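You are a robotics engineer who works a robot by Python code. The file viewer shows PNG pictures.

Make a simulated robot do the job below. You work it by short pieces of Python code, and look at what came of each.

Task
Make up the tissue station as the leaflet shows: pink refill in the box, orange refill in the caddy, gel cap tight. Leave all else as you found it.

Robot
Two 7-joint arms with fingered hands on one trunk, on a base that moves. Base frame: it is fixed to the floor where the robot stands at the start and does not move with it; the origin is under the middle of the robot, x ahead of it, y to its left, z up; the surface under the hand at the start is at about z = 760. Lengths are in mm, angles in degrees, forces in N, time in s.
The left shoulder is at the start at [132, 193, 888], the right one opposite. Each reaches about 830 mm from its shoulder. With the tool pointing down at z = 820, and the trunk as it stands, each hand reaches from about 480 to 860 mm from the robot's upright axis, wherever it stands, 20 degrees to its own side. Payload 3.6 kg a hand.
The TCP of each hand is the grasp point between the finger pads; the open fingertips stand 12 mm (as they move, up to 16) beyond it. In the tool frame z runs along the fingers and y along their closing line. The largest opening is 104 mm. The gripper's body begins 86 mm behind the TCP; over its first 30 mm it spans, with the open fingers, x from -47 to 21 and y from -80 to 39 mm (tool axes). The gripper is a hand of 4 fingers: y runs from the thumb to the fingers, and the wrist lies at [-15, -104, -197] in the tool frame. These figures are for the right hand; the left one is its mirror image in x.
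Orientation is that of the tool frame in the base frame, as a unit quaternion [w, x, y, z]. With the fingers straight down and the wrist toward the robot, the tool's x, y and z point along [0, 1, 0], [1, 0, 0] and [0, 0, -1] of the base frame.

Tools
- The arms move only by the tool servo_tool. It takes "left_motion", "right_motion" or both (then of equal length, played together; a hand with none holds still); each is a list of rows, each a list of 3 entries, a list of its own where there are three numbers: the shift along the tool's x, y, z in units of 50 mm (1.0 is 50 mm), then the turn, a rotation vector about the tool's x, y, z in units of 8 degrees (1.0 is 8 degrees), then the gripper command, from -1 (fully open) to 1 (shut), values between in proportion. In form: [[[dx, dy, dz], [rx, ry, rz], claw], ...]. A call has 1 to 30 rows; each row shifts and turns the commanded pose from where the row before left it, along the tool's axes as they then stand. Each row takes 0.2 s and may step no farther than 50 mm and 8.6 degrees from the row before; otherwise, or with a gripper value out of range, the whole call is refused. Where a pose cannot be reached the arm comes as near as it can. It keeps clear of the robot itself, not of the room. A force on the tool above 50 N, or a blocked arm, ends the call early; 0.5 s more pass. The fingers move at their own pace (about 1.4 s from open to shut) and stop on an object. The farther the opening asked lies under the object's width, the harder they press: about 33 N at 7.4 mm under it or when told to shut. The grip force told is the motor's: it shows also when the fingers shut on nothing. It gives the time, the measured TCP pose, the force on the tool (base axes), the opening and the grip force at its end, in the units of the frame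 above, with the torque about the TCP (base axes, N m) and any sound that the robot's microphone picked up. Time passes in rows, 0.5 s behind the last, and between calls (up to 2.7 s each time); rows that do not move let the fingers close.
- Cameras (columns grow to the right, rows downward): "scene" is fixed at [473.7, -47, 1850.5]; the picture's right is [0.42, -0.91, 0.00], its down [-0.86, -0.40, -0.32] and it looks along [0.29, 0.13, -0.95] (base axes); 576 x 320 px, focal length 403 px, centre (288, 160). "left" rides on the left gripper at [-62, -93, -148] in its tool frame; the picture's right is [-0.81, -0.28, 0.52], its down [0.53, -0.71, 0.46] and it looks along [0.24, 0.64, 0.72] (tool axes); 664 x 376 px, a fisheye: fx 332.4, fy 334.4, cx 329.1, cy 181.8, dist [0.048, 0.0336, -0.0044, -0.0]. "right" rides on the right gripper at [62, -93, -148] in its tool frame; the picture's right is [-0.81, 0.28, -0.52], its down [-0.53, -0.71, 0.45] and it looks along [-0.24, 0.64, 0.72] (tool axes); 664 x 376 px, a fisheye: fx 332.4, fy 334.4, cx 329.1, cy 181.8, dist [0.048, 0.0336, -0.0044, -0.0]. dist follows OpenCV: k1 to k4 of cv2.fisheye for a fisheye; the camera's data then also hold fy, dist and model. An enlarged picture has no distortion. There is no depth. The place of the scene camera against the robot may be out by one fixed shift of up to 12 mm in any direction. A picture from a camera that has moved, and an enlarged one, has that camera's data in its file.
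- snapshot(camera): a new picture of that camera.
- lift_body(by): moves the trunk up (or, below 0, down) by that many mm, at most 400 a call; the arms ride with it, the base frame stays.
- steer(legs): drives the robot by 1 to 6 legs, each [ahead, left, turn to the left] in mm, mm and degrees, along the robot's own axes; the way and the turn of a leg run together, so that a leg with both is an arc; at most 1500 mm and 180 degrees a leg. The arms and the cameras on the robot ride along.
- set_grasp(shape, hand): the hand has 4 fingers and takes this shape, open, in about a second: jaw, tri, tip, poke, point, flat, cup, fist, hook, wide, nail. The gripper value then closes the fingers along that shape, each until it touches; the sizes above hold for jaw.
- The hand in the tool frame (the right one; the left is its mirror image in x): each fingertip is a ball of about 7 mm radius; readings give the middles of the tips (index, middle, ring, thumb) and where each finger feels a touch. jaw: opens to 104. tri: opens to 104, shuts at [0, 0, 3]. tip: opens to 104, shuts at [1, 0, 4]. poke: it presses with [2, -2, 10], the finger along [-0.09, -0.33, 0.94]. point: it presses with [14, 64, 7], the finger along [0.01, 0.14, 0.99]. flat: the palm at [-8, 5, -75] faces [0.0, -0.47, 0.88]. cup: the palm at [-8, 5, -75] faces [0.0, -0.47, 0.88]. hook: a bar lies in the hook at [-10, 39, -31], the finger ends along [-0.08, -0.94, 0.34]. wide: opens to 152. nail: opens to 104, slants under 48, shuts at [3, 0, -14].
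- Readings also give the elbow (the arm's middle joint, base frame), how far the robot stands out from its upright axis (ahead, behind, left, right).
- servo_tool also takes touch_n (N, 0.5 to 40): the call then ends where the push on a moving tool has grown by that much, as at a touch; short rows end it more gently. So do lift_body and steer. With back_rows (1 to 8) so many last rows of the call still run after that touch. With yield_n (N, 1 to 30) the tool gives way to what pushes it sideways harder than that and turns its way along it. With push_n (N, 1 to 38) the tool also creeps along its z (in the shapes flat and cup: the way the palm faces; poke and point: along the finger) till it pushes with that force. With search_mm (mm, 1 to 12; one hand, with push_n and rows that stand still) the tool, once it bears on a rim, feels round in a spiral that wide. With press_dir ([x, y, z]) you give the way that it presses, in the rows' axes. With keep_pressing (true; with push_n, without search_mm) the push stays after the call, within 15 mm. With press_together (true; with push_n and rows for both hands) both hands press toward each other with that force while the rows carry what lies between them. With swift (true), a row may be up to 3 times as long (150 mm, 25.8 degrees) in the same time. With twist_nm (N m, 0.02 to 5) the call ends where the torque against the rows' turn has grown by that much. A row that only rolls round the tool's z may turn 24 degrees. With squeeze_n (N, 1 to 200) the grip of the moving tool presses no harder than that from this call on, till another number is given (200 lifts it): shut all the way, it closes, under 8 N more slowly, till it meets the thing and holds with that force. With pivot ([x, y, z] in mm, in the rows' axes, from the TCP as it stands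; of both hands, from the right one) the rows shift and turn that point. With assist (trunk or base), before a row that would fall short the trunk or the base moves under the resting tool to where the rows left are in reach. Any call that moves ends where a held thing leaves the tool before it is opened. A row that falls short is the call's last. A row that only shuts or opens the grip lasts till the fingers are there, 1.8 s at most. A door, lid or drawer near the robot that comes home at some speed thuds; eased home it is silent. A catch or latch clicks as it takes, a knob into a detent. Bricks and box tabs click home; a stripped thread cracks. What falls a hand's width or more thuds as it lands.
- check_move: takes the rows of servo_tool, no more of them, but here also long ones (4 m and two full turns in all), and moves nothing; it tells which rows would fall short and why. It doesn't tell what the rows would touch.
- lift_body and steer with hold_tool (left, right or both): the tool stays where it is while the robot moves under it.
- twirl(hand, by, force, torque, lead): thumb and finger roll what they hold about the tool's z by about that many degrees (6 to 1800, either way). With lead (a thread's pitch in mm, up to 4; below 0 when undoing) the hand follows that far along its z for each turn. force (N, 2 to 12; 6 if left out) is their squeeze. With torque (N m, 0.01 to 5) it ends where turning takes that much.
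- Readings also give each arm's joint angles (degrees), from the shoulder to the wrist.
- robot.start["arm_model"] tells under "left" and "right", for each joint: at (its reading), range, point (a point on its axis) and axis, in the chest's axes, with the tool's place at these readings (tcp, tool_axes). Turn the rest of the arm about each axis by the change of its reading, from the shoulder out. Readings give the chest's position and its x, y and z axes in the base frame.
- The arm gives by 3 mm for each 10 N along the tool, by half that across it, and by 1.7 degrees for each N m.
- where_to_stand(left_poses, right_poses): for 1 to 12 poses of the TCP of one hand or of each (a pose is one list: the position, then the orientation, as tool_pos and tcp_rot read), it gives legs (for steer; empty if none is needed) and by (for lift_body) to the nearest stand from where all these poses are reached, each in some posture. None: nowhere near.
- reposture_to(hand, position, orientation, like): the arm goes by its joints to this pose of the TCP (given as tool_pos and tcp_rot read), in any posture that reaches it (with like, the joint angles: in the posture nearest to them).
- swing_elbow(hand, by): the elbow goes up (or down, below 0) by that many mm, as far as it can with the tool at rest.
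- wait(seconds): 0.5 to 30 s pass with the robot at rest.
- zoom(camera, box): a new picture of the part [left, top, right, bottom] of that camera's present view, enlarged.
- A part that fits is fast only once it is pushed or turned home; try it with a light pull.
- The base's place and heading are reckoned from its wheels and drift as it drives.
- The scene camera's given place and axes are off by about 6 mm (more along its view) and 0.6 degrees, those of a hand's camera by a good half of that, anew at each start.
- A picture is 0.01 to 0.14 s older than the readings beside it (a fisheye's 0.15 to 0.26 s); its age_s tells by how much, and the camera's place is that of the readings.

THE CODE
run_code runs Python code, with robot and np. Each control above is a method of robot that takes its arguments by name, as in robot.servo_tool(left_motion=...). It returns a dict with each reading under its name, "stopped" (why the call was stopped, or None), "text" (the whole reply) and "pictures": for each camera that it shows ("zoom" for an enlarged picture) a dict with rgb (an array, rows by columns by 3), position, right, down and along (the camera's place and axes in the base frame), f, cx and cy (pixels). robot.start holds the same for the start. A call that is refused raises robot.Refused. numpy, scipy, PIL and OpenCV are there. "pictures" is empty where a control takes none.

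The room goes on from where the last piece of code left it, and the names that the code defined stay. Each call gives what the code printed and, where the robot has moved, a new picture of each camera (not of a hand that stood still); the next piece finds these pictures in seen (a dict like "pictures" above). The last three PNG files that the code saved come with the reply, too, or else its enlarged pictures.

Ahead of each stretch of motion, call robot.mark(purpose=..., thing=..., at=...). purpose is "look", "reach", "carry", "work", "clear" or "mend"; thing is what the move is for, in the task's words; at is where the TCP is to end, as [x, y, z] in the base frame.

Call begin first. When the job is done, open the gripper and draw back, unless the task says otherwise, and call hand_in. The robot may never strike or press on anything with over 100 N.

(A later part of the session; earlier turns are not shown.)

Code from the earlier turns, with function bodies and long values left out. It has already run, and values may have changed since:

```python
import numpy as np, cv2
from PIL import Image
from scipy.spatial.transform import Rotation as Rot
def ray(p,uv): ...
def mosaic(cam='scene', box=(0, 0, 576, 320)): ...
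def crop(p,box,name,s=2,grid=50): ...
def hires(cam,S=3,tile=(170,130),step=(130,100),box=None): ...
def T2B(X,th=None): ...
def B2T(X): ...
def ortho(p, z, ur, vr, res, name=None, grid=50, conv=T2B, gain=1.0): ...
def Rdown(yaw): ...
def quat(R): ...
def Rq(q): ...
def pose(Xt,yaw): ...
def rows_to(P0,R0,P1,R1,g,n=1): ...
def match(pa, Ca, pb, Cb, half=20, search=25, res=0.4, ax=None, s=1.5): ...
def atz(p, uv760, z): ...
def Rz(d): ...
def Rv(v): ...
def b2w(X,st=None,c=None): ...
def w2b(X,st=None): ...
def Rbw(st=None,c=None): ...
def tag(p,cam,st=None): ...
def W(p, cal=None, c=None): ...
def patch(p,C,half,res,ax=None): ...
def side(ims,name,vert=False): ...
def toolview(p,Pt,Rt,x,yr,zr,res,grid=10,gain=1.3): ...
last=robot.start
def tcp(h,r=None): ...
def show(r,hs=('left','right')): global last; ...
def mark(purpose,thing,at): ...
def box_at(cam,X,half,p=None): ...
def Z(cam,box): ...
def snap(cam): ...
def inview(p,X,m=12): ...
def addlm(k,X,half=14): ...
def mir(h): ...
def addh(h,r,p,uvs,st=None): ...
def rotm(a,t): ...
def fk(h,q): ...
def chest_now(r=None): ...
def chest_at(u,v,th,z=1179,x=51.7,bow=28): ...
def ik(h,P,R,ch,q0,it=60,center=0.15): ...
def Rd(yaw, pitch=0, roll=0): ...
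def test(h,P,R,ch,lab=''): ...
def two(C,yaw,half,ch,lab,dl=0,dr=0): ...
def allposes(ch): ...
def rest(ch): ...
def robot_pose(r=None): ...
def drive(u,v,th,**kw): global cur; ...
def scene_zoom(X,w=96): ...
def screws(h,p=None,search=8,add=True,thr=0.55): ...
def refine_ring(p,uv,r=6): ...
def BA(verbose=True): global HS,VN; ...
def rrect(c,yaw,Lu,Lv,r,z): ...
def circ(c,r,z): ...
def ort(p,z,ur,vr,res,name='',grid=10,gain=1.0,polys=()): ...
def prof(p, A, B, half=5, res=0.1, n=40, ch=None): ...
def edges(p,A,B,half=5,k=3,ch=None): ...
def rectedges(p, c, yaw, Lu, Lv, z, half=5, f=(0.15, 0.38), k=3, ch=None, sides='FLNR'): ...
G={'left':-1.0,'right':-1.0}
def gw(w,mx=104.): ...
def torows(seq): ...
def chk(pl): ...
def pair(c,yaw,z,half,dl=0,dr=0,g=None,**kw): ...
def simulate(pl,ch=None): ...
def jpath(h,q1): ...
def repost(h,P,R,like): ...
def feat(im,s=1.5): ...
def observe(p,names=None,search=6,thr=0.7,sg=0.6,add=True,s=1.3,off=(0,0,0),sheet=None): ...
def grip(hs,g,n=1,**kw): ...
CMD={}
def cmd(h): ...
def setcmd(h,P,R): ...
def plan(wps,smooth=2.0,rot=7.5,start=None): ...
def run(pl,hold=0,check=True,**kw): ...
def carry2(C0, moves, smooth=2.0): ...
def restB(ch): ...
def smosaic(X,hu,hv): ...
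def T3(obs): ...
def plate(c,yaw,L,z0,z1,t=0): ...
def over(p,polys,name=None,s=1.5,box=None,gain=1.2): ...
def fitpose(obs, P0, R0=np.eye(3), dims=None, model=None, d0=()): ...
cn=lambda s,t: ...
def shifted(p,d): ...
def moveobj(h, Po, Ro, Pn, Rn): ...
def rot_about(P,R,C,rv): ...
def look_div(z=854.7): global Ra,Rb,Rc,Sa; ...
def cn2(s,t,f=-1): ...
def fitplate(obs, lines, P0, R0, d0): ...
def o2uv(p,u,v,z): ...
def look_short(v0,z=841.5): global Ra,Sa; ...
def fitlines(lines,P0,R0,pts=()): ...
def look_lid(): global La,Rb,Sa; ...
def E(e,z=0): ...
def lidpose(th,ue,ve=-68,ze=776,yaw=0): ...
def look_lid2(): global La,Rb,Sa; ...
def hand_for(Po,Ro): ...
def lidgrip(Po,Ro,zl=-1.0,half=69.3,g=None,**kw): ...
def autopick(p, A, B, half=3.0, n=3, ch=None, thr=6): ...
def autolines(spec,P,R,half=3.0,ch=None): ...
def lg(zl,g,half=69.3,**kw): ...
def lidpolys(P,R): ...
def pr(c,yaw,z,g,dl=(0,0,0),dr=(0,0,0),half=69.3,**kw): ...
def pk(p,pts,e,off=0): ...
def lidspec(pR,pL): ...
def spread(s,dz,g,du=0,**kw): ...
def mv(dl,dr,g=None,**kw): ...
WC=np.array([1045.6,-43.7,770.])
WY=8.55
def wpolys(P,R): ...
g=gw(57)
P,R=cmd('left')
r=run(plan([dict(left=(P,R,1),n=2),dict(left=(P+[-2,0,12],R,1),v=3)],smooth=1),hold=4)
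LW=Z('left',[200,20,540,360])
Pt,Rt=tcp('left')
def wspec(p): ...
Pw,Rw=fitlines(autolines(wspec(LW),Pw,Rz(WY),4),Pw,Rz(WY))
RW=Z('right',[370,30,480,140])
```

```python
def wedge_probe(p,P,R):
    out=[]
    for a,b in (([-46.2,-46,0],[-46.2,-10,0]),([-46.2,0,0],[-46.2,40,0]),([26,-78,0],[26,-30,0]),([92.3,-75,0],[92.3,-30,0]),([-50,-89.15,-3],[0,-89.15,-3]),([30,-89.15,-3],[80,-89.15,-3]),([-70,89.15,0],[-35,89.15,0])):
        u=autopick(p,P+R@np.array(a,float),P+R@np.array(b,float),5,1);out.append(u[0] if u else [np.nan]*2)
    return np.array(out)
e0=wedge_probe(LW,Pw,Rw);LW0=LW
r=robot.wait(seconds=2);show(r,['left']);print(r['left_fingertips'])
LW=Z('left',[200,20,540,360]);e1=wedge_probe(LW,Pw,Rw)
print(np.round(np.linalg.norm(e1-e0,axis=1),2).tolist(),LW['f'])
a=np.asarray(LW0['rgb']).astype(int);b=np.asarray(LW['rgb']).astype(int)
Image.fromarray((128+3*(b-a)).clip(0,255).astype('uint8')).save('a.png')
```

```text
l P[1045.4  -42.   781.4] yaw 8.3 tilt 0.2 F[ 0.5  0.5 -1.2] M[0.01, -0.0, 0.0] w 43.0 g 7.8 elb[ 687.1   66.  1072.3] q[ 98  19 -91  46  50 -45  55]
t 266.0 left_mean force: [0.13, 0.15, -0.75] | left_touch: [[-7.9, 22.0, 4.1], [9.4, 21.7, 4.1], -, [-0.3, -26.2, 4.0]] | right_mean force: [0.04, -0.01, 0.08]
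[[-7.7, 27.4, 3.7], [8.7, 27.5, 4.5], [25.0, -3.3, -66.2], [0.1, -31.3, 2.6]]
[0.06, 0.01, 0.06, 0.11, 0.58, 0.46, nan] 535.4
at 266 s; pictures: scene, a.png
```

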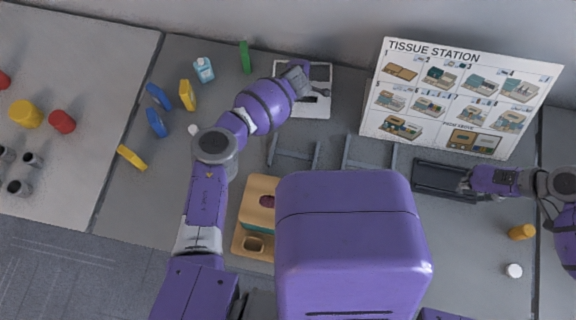

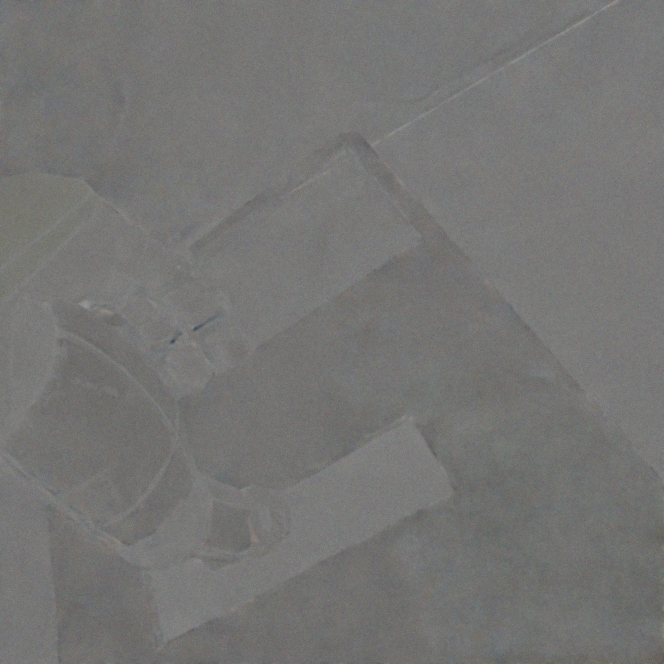

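```python
SCc=np.array([641.95,-266.1])
tgt=np.array([SCc[0]-3,SCc[1],880])
pl=plan([dict(left=([1030,-44,825],Rd(8),1),v=13),dict(left=([935,-65,890],Rd(-25),1),v=24,rot=7),dict(left=([805,-125,900],Rd(-82),1),v=24,rot=7.8),dict(left=([705,-205,900],Rd(-138),1),v=24,rot=7.8),dict(left=([tgt[0]+3,tgt[1]+4,896],Rd(-177),1),v=20,rot=7),dict(left=(tgt,Rd(-179.5),1),v=7)]);simulate(pl)
print(chk(pl))
test('left',tgt-[0,0,22],Rd(-179.5),chest_now())
```

```text
left least margin 23 lowest elbow 1075 end [101.   8. -90.  95. 110. -91. -92.]
33 rows: every row is in reach
True
            l err   0.0 margin  26 (j6) q[ 99   8 -92  93 109 -89 -94] elb[ 700.    5. 1079.]
at 266 s; pictures: scene
```

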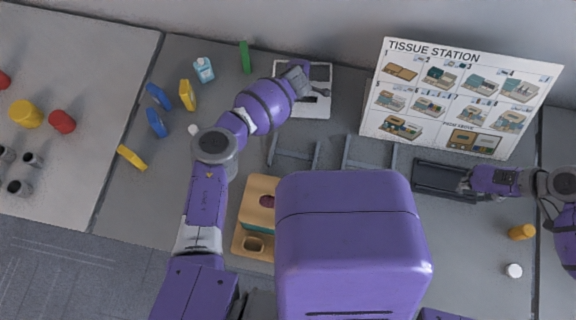

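```python
mark('carry','white lid',tgt)
r=run({'left':pl['left'][:5]},check=False)
import re
def touches(r,h):
    t=r['text']
    if h+'_touch' not in t: return None
    return eval(t.split(h+'_touch: ')[1].split('\n')[0].replace('-,','None,').replace('-]','None]'))
tt=touches(r,'left');print(tt)
if not r['stopped'] and tt and tt[3] and tt[3][2]<5.6 and tt[0] and tt[0][2]>1.5:
    rest=[cmd('left')+(1,)]+pl['left'][5:]
    r=run({'left':rest},check=False);print(r['left_fingertips'])
```

```text
l P[1029.7  -44.9  817.4] yaw 7.7 tilt 0.2 F[-0.3  0.1 -0.4] M[0.05, -0.01, -0.01] w 42.9 g 7.8 elb[ 683.5   98.8 1090.7] q[100  26 -91  61  48 -52  59]
t 267.2 left_touch: [[-7.3, 22.3, 3.5], [8.9, 21.7, 3.8], -, [-0.6, -26.5, 3.5]] | left joints allow a turn about the tool's z of: [30.0, -50.0]
  off l [-0.8 -0.5 -2.5] [0.02, -0.14, 0.38]
[[-7.3, 22.3, 3.5], [8.9, 21.7, 3.8], None, [-0.6, -26.5, 3.5]]
STOPPED stopped in row 6 (left hand): the held thing left the tool; the commanded pose is now the measured one
l P[962.2 -58.3 870.3] yaw -15.8 tilt 0.4 F[ 0.7 -0.2 -0.3] M[-0.0, -0.01, 0.0] w 20.9 g 0.1 elb[ 652.3  174.8 1120.9] q[105  41 -91  87  56 -50  42]
t 268.7 left joints allow a turn about the tool's z of: [80.0, -120.0] | stopped in row 6 (left hand): the held thing left the tool; the commanded pose is now the measured one
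  off l [323.2 207.8  -9.7] [0.19, -0.49, 163.72]
[[-10.3, 17.2, 3.8], [9.0, 15.8, 4.6], [25.7, -6.3, -56.1], [-0.4, -18.9, 2.9]]
at 269 s; pictures: scene, left
```

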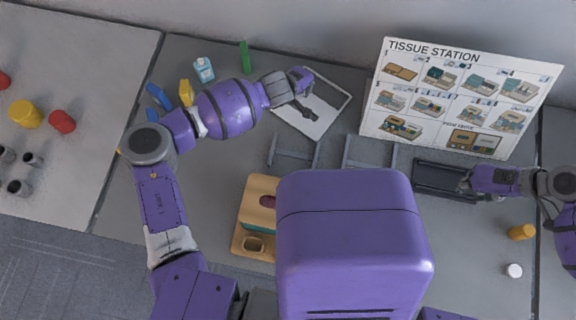

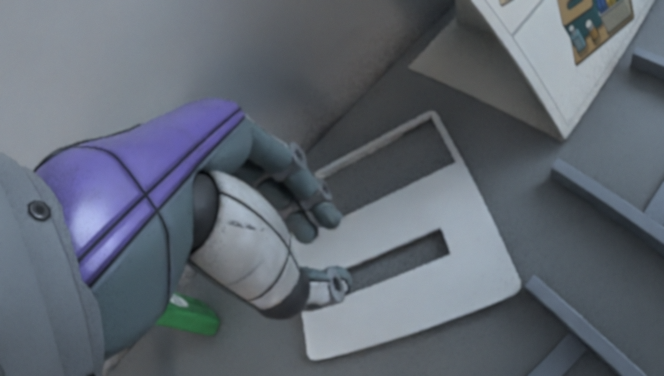

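```python
SW=smosaic(np.array([1020,-80,770.]),150,170)
ort(SW,770,(870,1160),(-250,90),0.3,'a.png',20,1.2)
LW=Z('left',[240,40,580,376]);crop(LW,(0,0,664,664),'b.png',1.6,50);print(last['text'])
```

```text
t: 268.7
left_tool_pos: [955.8, 137.8, 870.3]
left_tcp_rot: [-0.003, 0.732, 0.681, 0.001]
left_ft_force: [0.7, -0.1, -0.3]
left_moment: [0.0, -0.01, 0.0]
left_width: 20.9
left_grasp_force: 0.1
left_shape: tri
left_fingertips: [[-10.3, 17.2, 3.8], [9.0, 15.8, 4.6], [25.7, -6.3, -56.1], [-0.4, -18.9, 2.9]]
left_joint angles: [104.8, 40.9, -90.9, 87.2, 56.5, -50.5, 42.2]
left_elbow: [605.2, 303.5, 1120.9]
right_tool_pos: [864.4, -333.9, 931.2]
right_tcp_rot: [0.002, -0.016, 1.0, -0.002]
right_ft_force: [-0.6, -0.3, 0.8]
right_moment: [0.01, -0.01, 0.0]
right_width: 31.1
right_grasp_force: 0.1
right_shape: tip
right_fingertips: [[-0.4, 22.5, 4.5], [-7.6, -3.5, -46.3], [-25.6, -7.2, -55.6], [0.3, -22.9, 2.9]]
right_joint angles: [71.3, 72.3, -42.1, 100.1, 109.5, -76.0, -61.1]
right_elbow: [625.3, -570.8, 1108.6]
left joints allow a turn about the tool's z of: [80.0, -120.0]
trunk travel left (down, up): [-410.0, 126.0]
robot x, y, heading: [366.0, -129.1, 11.4]
stands out: [687.0, 260.0, 441.0, 553.0]
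chest position: [419.4, -118.8, 1185.7]
chest axes: [[0.8694, 0.176, -0.4616], [-0.1983, 0.9801, 0.0003], [0.4525, 0.0912, 0.8871]]
stopped in row 6 (left hand): the held thing left the tool; the commanded pose is now the measured one
at 269 s; pictures: a.png, b.png
```

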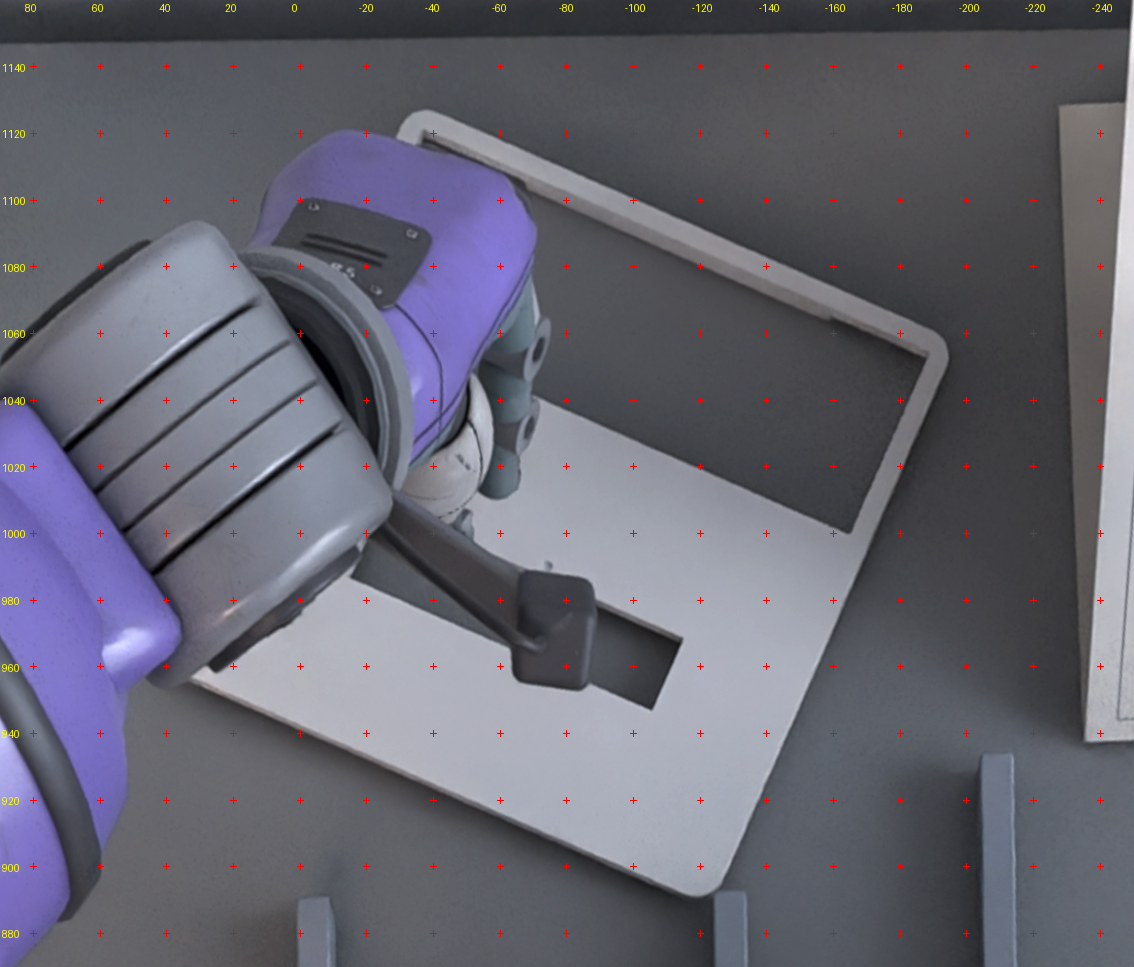

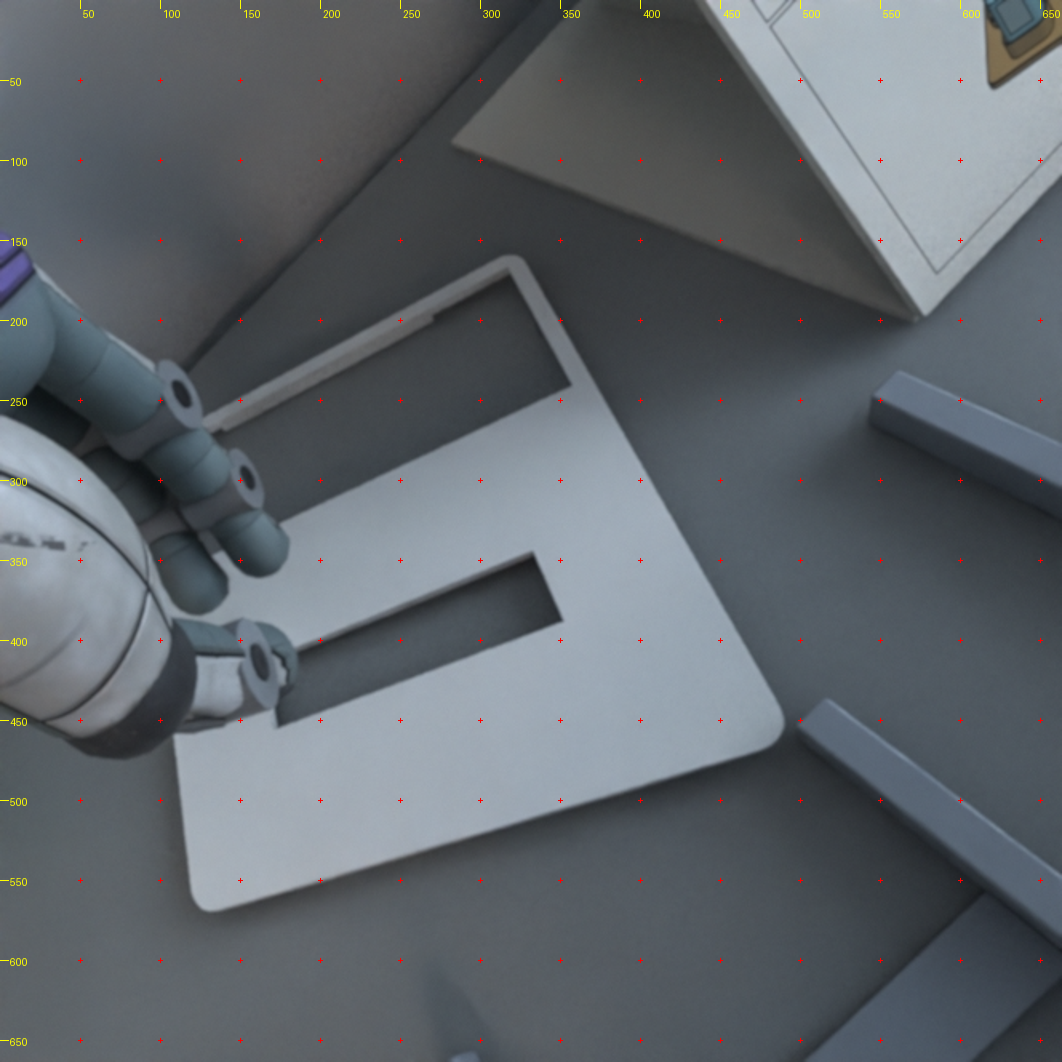

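```python
WC=np.array([1009.4,-79.1,770.]);WY=-23.6
sp=[(LW,[26,-78,0],[26,10,0],4),(LW,[-46.2,-46,0],[-46.2,35,0],3),(LW,[30,-83,0],[82,-83,0],2),(LW,[-44,-50,0],[-25,-50,0],1),(LW,[92.3,-75,0],[92.3,20,0],3),(LW,[-70,-89.15,-1],[80,-89.15,-1],4),(LW,[-80,89.15,0],[-50,89.15,0],1),(LW,[-92.3,-70,-1.5],[-92.3,70,-1.5],3),
    (SW,[26,-78,0],[26,10,0],4),(SW,[-46.2,10,0],[-46.2,45,0],2),(SW,[92.3,-75,0],[92.3,60,0],3),(SW,[-70,-89.15,0],[80,-89.15,0],4),(SW,[-44,-50,0],[-25,-50,0],1)]
Pw,Rw=fitlines(autolines(sp,WC,Rz(WY),3),WC,Rz(WY))
over(LW,wpolys(Pw,Rw),'b.png',s=1.6,gain=1.4)
test('left',Pw,Rd(-23.6),chest_now())
```

```text
pos [1008.8  -79.5  771. ] zyx [-23.87, 0.51, -0.98] res [-0.1 -0.   0.2  0.3  0.3  0.4  0.6 -0.  -0.1  0.3 -0.   0.3  0.6  0.3  0.3  0.2  0.2  0.3  0.5  0.4  0.4 -0.8 -0.7 -0.5 -0.3 -0.5 -0.4 -0.4 -0.4  0.1  0.2
  0.  -0.4 -0.9 -0.8]
            l err   0.0 margin  42 (j2) q[ 77  19 -46  57  44 -52  -1] elb[647.  71. 996.]
at 269 s; pictures: b.png
```

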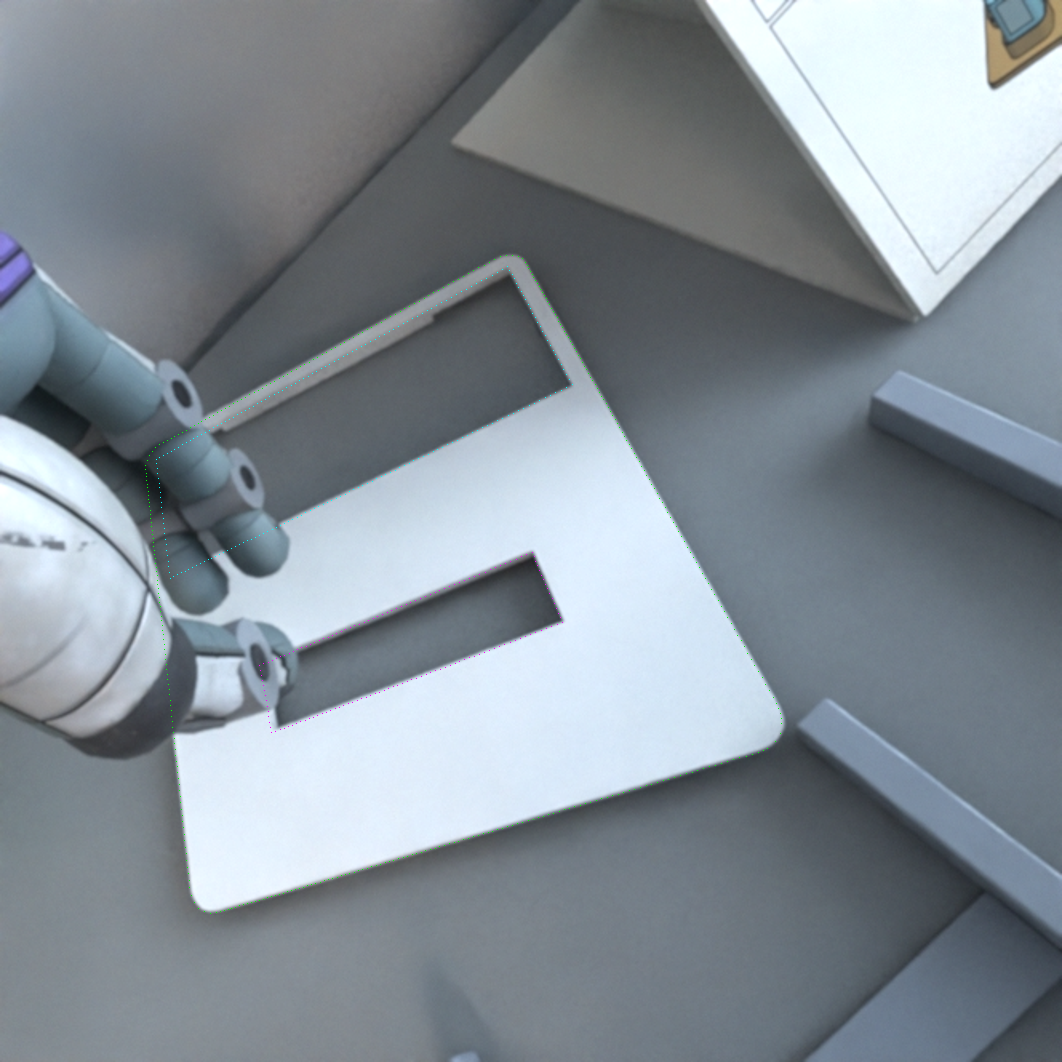

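```python
WC=np.array([1009.0,-79.5,770.]);WY=-23.75
web=WC+Rz(WY)@[1.6,-0.8,0]
mark('mend','white lid',web+[0,0,2])
pl=plan([dict(left=(web+[-3,1,34],Rd(WY,1.3),gw(57)),v=18,n=5),dict(left=(web+[-0.8,-0.5,8],Rd(WY,1.3),gw(57)),v=7)])
r=run(pl,hold=2,touch_n=5);print(r['left_fingertips'])
LW=Z('left',[220,130,450,360]);over(LW,wpolys(WC,Rz(WY)),'a.png',s=1.5,gain=1.4)
Pt,Rt=tcp('left');print((np.array(r['left_fingertips'])@Rt.T+Pt-WC)@Rz(WY))
```

```text
11 rows: every row is in reach
l P[1007.8  -80.8  778.3] yaw -23.6 tilt 1.4 F[-0.7  0.2 -0.2] M[-0.04, -0.02, 0.01] w 55.2 g 0.1 elb[ 675.1  107.3 1070.5] q[ 96  27 -92  59  67 -34  19]
t 274.4 left_mean force: [0.1, 0.34, -0.42] | right_mean force: [-0.39, -0.03, -0.4] | left joints allow a turn about the tool's z of: [0.0, -80.0]
  off l [-1.6  0.5  0.3] [-0.13, -0.05, 0.18]
[[-9.3, 35.4, 3.7], [8.1, 34.3, 3.6], [25.3, -7.2, -54.6], [0.5, -35.5, 3.2]]
[[ 34.9 -10.9   5.5]
 [ 33.8   6.5   5.5]
 [ -9.2  23.7  62.7]
 [-36.   -1.3   4.2]]
at 274 s; pictures: scene, left, a.png
```

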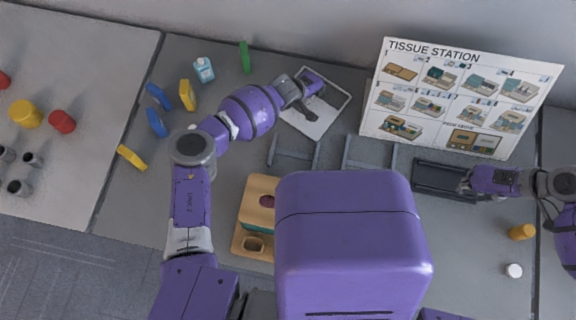

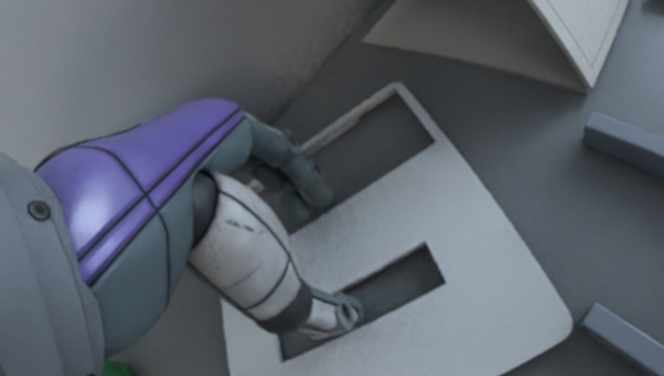

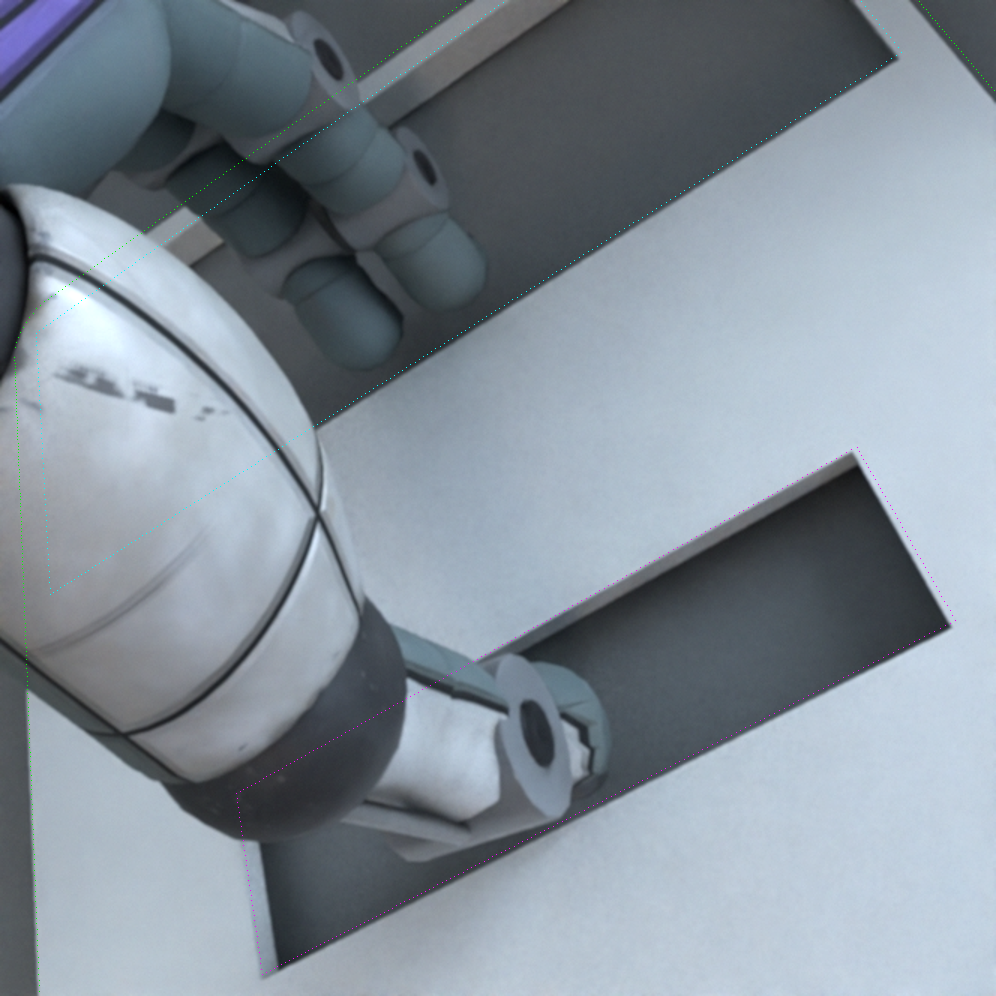

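```python
P,R=cmd('left');g=gw(57)
r=run(plan([dict(left=(P+Rz(WY)@[2.6,2,-5],R,g),v=2.5)]),touch_n=5)
if not r['stopped']:
    r=robot.servo_tool(left_motion=[[[0,0,0],[0,0,0],g]]*4,push_n=9);show(r,['left']);print(r['left_fingertips']);CMD.pop('left',None)
    Pt,Rt=tcp('left');print((np.array(r['left_fingertips'])@Rt.T+Pt-WC)@Rz(WY))
    if Pt[2]<773:
        r=robot.servo_tool(left_motion=[[[0,0,0],[0,0,0],1]]*4,push_n=9,squeeze_n=16);G['left']=1;show(r,['left']);print(r['left_fingertips'])
        Pt,Rt=tcp('left');print((np.array(r['left_fingertips'])@Rt.T+Pt-WC)@Rz(WY))
LW=Z('left',[220,130,450,360]);over(LW,wpolys(WC,Rz(WY)),'a.png',s=1.5,gain=1.4);pass
```

```text
5 rows: every row is in reach
l P[1011.7  -79.9  773.4] yaw -23.6 tilt 1.4 F[ 0.   1.1 -0.1] M[-0.01, 0.01, -0.03] w 55.2 g 0.1 elb[ 675.4   99.2 1068.6] q[ 96  26 -91  56  69 -33  16]
t 275.7 left joints allow a turn about the tool's z of: [0.0, -80.0]
  off l [-0.8  0.7  0.4] [-0.13, -0.05, 0.18]
l P[1012.7  -79.6  771.7] yaw -23.5 tilt 1.0 F[-0.6 -0.2  9.9] M[0.16, 0.36, 0.01] w 55.8 g 0.0 elb[ 677.7   93.9 1067.3] q[ 96  25 -91  55  70 -33  15]
t 276.7 left_mean force: [-0.04, 0.52, 7.14] | left_touch: [-, -, -, [-3.9, -40.8, 11.0]] | right_mean force: [0.25, -0.13, -0.38] | left joints allow a turn about the tool's z of: [0.0, -80.0]
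[[-9.3, 35.4, 3.7], [8.1, 34.3, 3.6], [25.3, -7.2, -54.6], [-0.2, -36.3, 2.9]]
[[ 39.   -7.8  -1.3]
 [ 37.8   9.6  -1.3]
 [ -4.8  26.9  56.1]
 [-32.8   1.   -1.8]]
l P[1012.5  -79.2  771.5] yaw -23.5 tilt 0.9 F[-3.6  0.2  9. ] M[0.11, 0.37, -0.01] w 40.2 g 15.7 elb[ 677.7   93.9 1067.3] q[ 96  25 -91  55  70 -33  15]
t 278.5 left_mean force: [-2.07, 0.51, 9.07] | left_touch: [[-9.1, 19.2, 4.0], [8.9, 18.5, 3.8], -, [-0.5, -32.9, 6.5]] | right_mean force: [0.32, 0.12, -0.14] | left joints allow a turn about the tool's z of: [0.0, -80.0]
[[-8.6, 23.1, 4.0], [8.9, 23.3, 3.8], [25.3, -6.8, -61.4], [-0.1, -34.7, 3.1]]
[[ 26.3  -6.8  -2.1]
 [ 26.4  10.7  -2. ]
 [ -4.7  27.3  62.7]
 [-31.6   1.5  -2.1]]
at 279 s; pictures: scene, left, a.png
```

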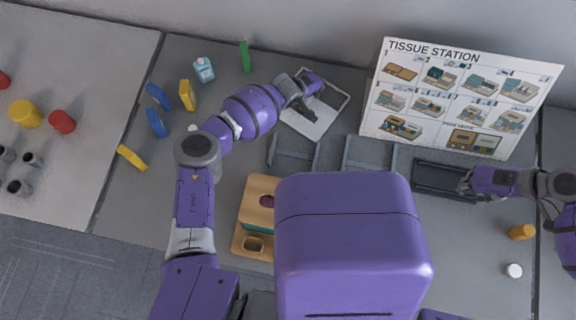

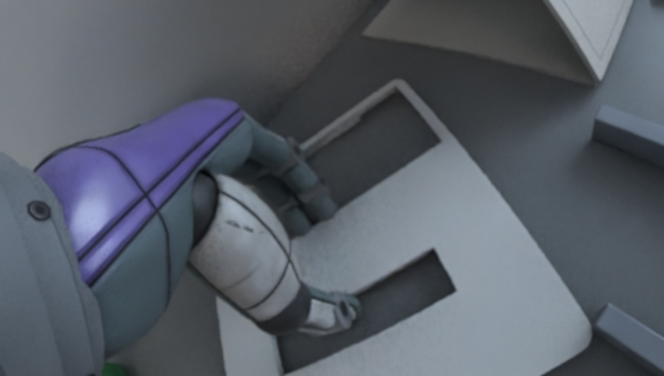

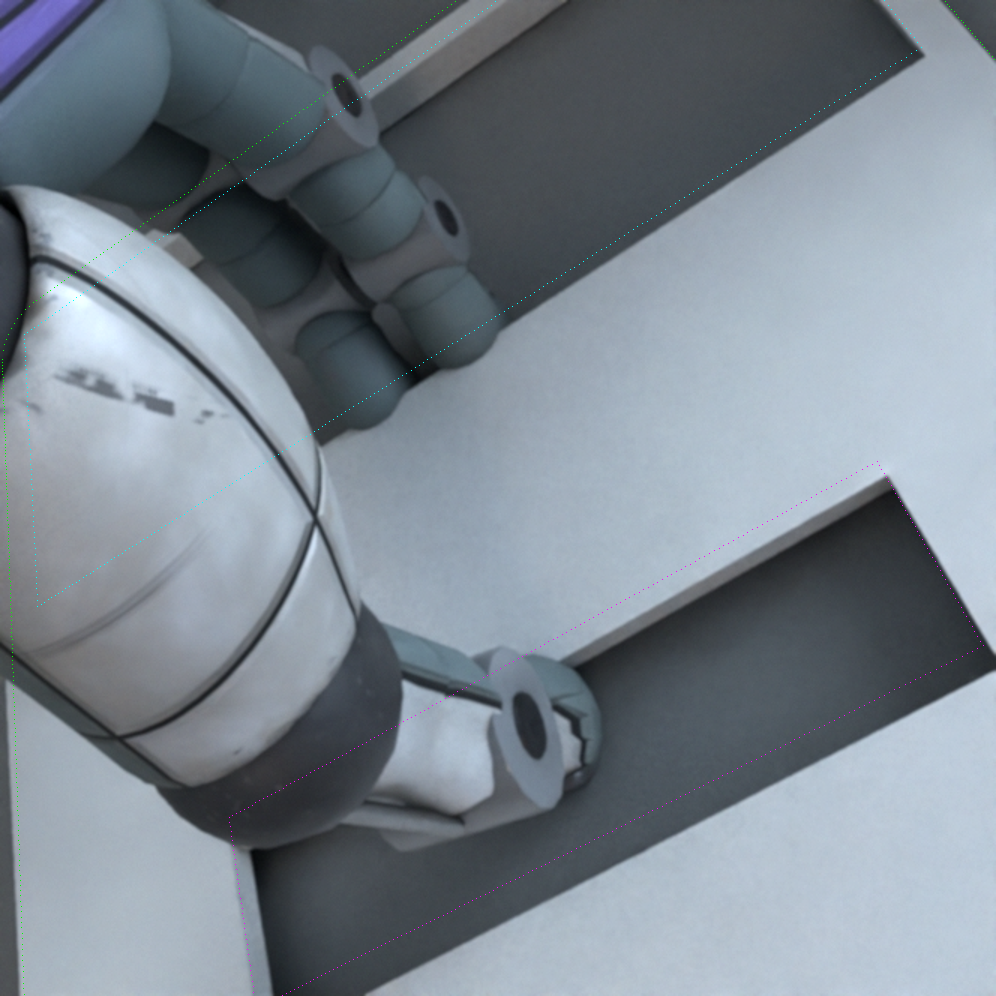

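```python
CMD.pop('left',None);P,R=cmd('left')
mark('carry','white lid',P+[0,0,12])
r=run(plan([dict(left=(P+[0,0,3],R,1),n=2),dict(left=(P+[0,0,13],R,1),v=3)],smooth=1),hold=3);print(r['left_fingertips'])
T=[touches(r,'left')]
for i in range(5):
    s=robot.snapshot(camera='left');T.append(touches(s,'left'))
print(T)
LW=Z('left',[220,130,450,360]);Pt,Rt=tcp('left');over(LW,[],'a.png',s=1.5,gain=1.4);pass
```

```text
7 rows: every row is in reach
l P[1010.9  -79.3  780. ] yaw -23.7 tilt 1.5 F[-0.8 -0.3 -1.7] M[-0.02, -0.04, -0.01] w 39.3 g 16.2 elb[ 674.4  103.  1068.9] q[ 96  26 -91  58  68 -34  17]
t 280.6 left_mean force: [-0.52, 0.14, -0.51] | left_touch: [[-8.4, 18.9, 4.2], [9.2, 19.9, 4.5], -, [1.0, -28.2, 3.7]] | right_mean force: [-0.1, 0.0, 0.1] | left joints allow a turn about the tool's z of: [0.0, -80.0]
  off l [-1.6 -0.2 -4.5] [-0.19, -0.62, -0.16]
[[-8.5, 23.9, 3.7], [9.7, 23.5, 4.2], [25.0, -4.1, -65.4], [1.0, -33.8, 3.4]]
[[[-8.4, 18.9, 4.2], [9.2, 19.9, 4.5], None, [1.0, -28.2, 3.7]], None, None, None, None, None]
at 281 s; pictures: scene, left, a.png
```

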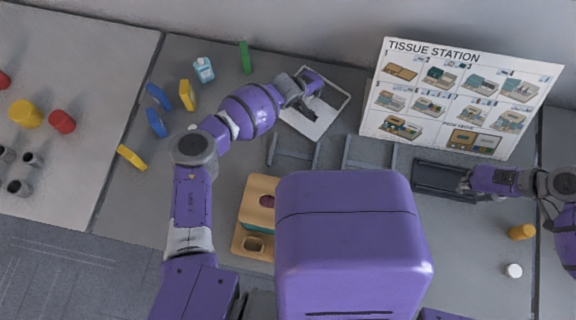

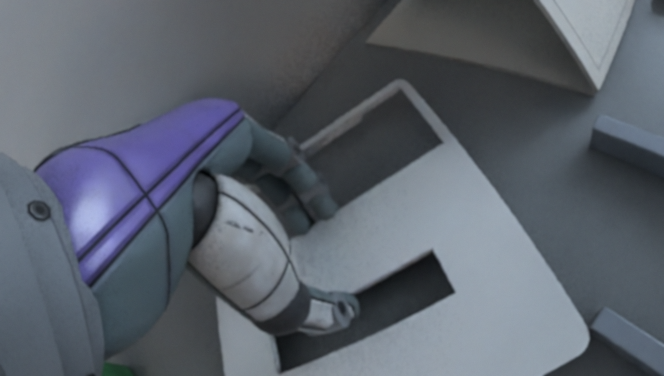

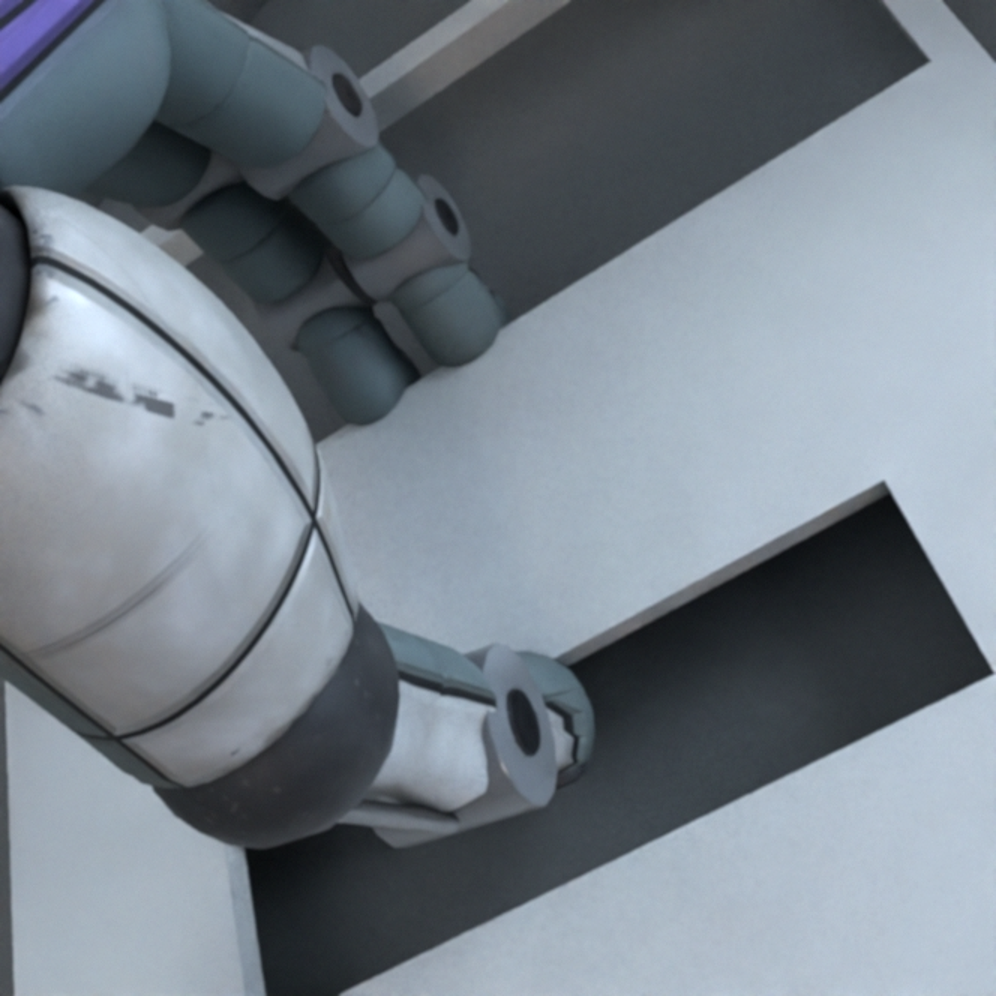

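```python
def plate_in_hand(p,Pt,Rt,yc):
    q=W(p);o=Rt.T@(q['position']-Pt);out=[]
    for nm,y,z0,xs in (('win top',yc+24.35,4,(-60,-25)),('win top',yc+24.35,4,(20,30)),('slot bot',yc-24.35,7,(-45,-20)),('slot near top',yc-24.35-23.5,4,(-45,-20))):
        for uv in autopick(p,Pt+Rt@[xs[0],y,z0],Pt+Rt@[xs[1],y,z0],3,2):
            d=Rt.T@ray(q,uv);X=o+d*(y-o[1])/d[1];out.append((nm,np.round(X[[0,2]],1).tolist()))
    return out
print(plate_in_hand(LW,Pt,Rt,-4.3))
SW=smosaic(Pt*[1,1,0]+[0,0,778],130,140);LW2=Z('left',[200,20,580,376])
P0_=Pt+Rt@[-1.5,-6,3.5]
sp=[(LW2,[26,-78,0],[26,-20,0],4),(LW2,[-46.2,-46,0],[-46.2,20,0],3),(LW2,[30,-83,0],[82,-83,0],2),(LW2,[-44,-50,0],[-25,-50,0],1),(LW2,[92.3,-75,0],[92.3,-20,0],3),(LW2,[-40,-89.15,-1],[80,-89.15,-1],4),(LW2,[-70,89.15,0],[-35,89.15,0],2),
    (SW,[26,-78,0],[26,-45,0],2),(SW,[92.3,-75,0],[92.3,-40,0],2),(SW,[-70,-89.15,0],[80,-89.15,0],4),(SW,[-92.3,-75,-3],[-92.3,-20,-3],2)]
Pw,Rw=fitlines(autolines(sp,P0_,Rz(WY),3.5),P0_,Rz(WY));print('in hand',Rt.T@(Pw-Pt),np.round(Rot.from_matrix(Rd(0)@Rt.T@Rw).as_euler('ZYX',degrees=True),2).tolist())
side([over(LW2,wpolys(Pw,Rw),s=1.4,gain=1.4),over(SW,wpolys(Pw,Rw),s=1.3)],'a.png')
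```

```text
[('win top', [-51.3, 5.0]), ('win top', [-33.8, 4.6]), ('win top', [22.4, 3.7]), ('slot bot', [-39.4, 3.6]), ('slot bot', [-26.2, 7.4]), ('slot near top', [-38.6, 5.1]), ('slot near top', [-26.2, 4.6])]
pos [1004.9  -77.   777.4] zyx [-23.89, -0.01, 0.25] res [-0.2 -0.2 -0.1 -0.  -0.  -0.   0.1 -0.1 -0.1 -0.2 -0.   0.1  0.2  0.   0.1  0.1  0.3  0.1 -0.2 -0.1 -0.1  0.   0.2  0.  -0.  -0.3  0.2  0.3]
in hand [-0.3 -6.5  2.4] [-0.22, 1.48, 0.41]
at 281 s; pictures: a.png
```

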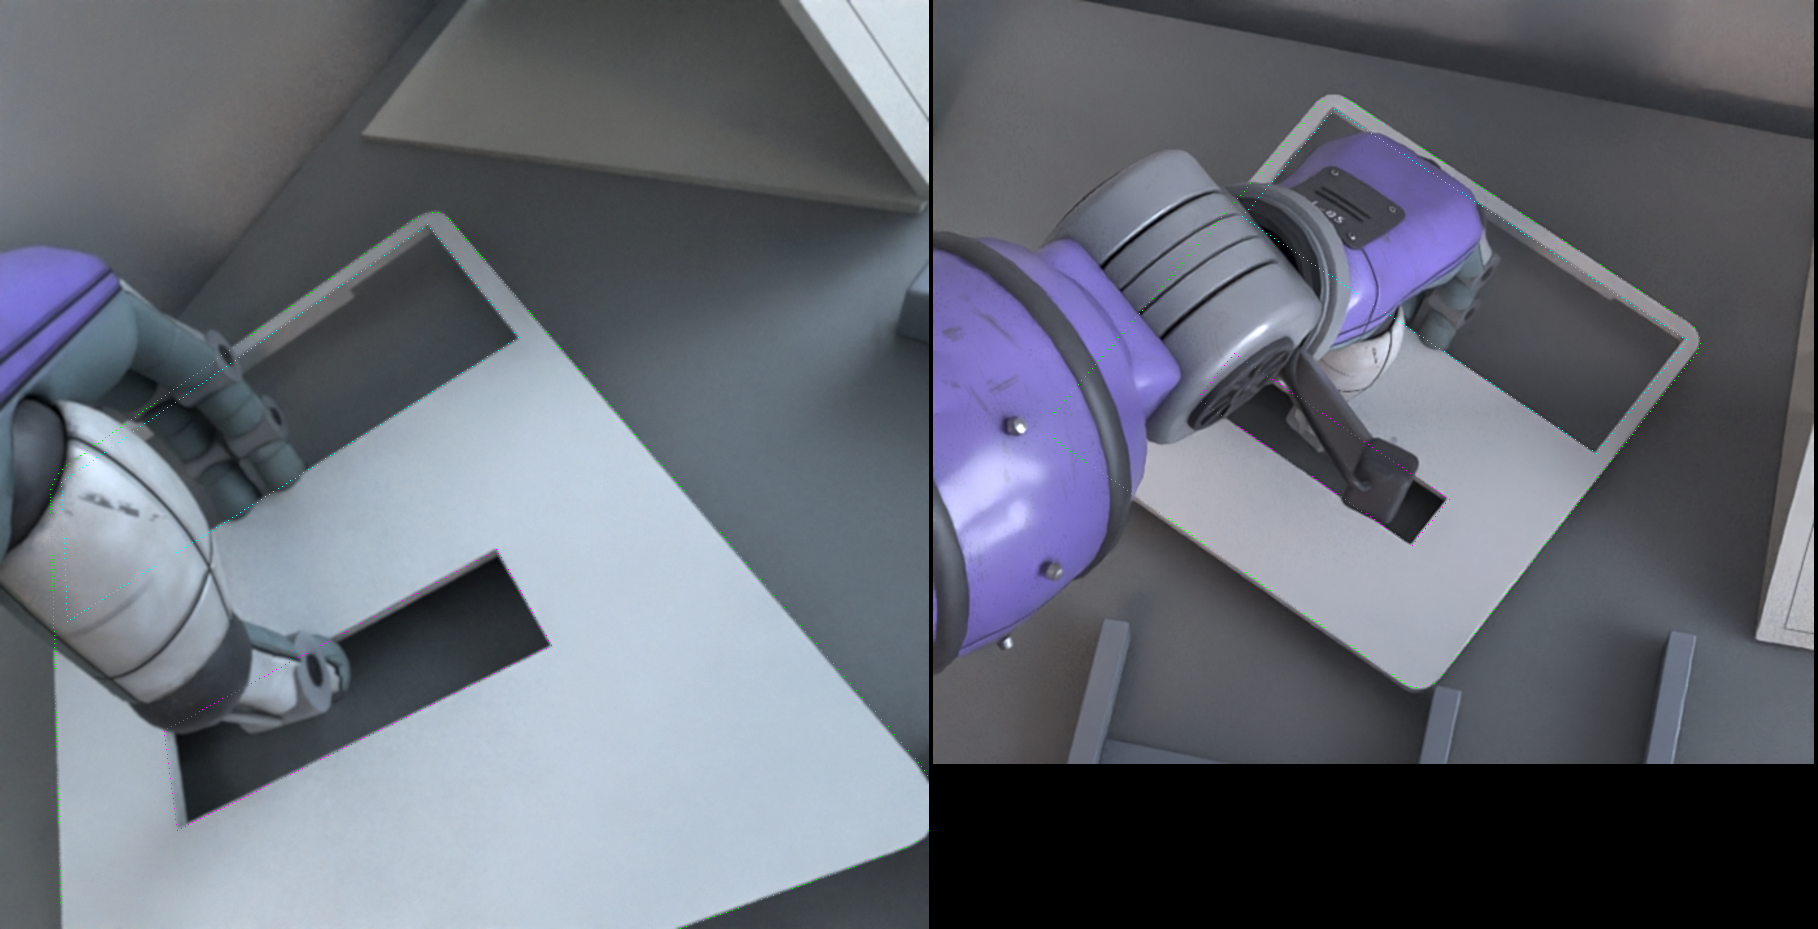

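```python
Pt,Rt=tcp('left');WREL=(Rt.T@(Pw-Pt),Rt.T@Rw)
def whand(Po,yaw): R=Rz(yaw)@WREL[1].T;return np.asarray(Po,float)-R@WREL[0],R
def wp(Po,yaw,**kw): P,R=whand(Po,yaw);return dict(left=(P,R,1),**kw)
def edge_px(p,Pt,Rt):
    P=Pt+Rt@WREL[0];R=Rt@WREL[1];o=Rt.T@(W(p)['position']-Pt);out=[]
    for a,b in (([26,-78,0],[26,-30,0]),([-46.2,-46,0],[-46.2,-10,0]),([-46.2,0,0],[-46.2,35,0]),([-44,-50,0],[-25,-50,0]),([30,-83,0],[82,-83,0])):
        u=autopick(p,P+R@np.array(a,float),P+R@np.array(b,float),3,1);out.append(u[0] if u else [np.nan]*2)
    return np.array(out)
E0=edge_px(LW2,Pt,Rt);LW0=LW2
pl=plan([wp([1000,-77,803],-25,v=7,rot=3),wp([945,-72,812],-45,v=12,rot=4),wp([885,-70,822],-70,v=12,rot=4)]);simulate(pl)
mark('carry','white lid',pl['left'][-1][0])
r=run(pl,hold=2);print(r['left_fingertips'])
LW2=Z('left',[200,20,580,376]);Pt,Rt=tcp('left');print(np.round(edge_px(LW2,Pt,Rt)-E0,2).tolist())
over(LW2,wpolys(Pt+Rt@WREL[0],Rt@WREL[1]),'a.png',s=1.4,gain=1.4);pass
```

```text
left least margin 49 lowest elbow 1060 end [ 87.  43. -72.  82.  94. -53. -42.]
17 rows: every row is in reach
l P[887.7 -75.  817.8] yaw -70.0 tilt 1.8 F[ 0.  -0.3 -0.5] M[-0.03, 0.01, -0.01] w 39.6 g 15.9 elb[ 625.9  186.4 1085.3] q[ 95  44 -85  82 102 -46 -44]
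t 284.5 left_mean force: [-0.55, -0.38, -0.89] | left_touch: [[-8.2, 18.9, 3.7], [8.8, 18.2, 3.9], -, [0.9, -28.6, 3.1]] | right_mean force: [-0.28, 0.1, 0.25] | left joints allow a turn about the tool's z of: [80.0, -220.0]
  off l [ 0.1  1.  -6.8] [-0.16, -0.36, -0.18]
[[-8.5, 23.9, 3.7], [9.7, 23.5, 4.2], [25.0, -4.1, -65.4], [1.0, -33.8, 3.4]]
[[-0.69, -1.31], [0.19, -0.61], [1.1, 0.5], [3.54, 2.47], [2.92, 2.82]]
at 285 s; pictures: scene, left, a.png
```

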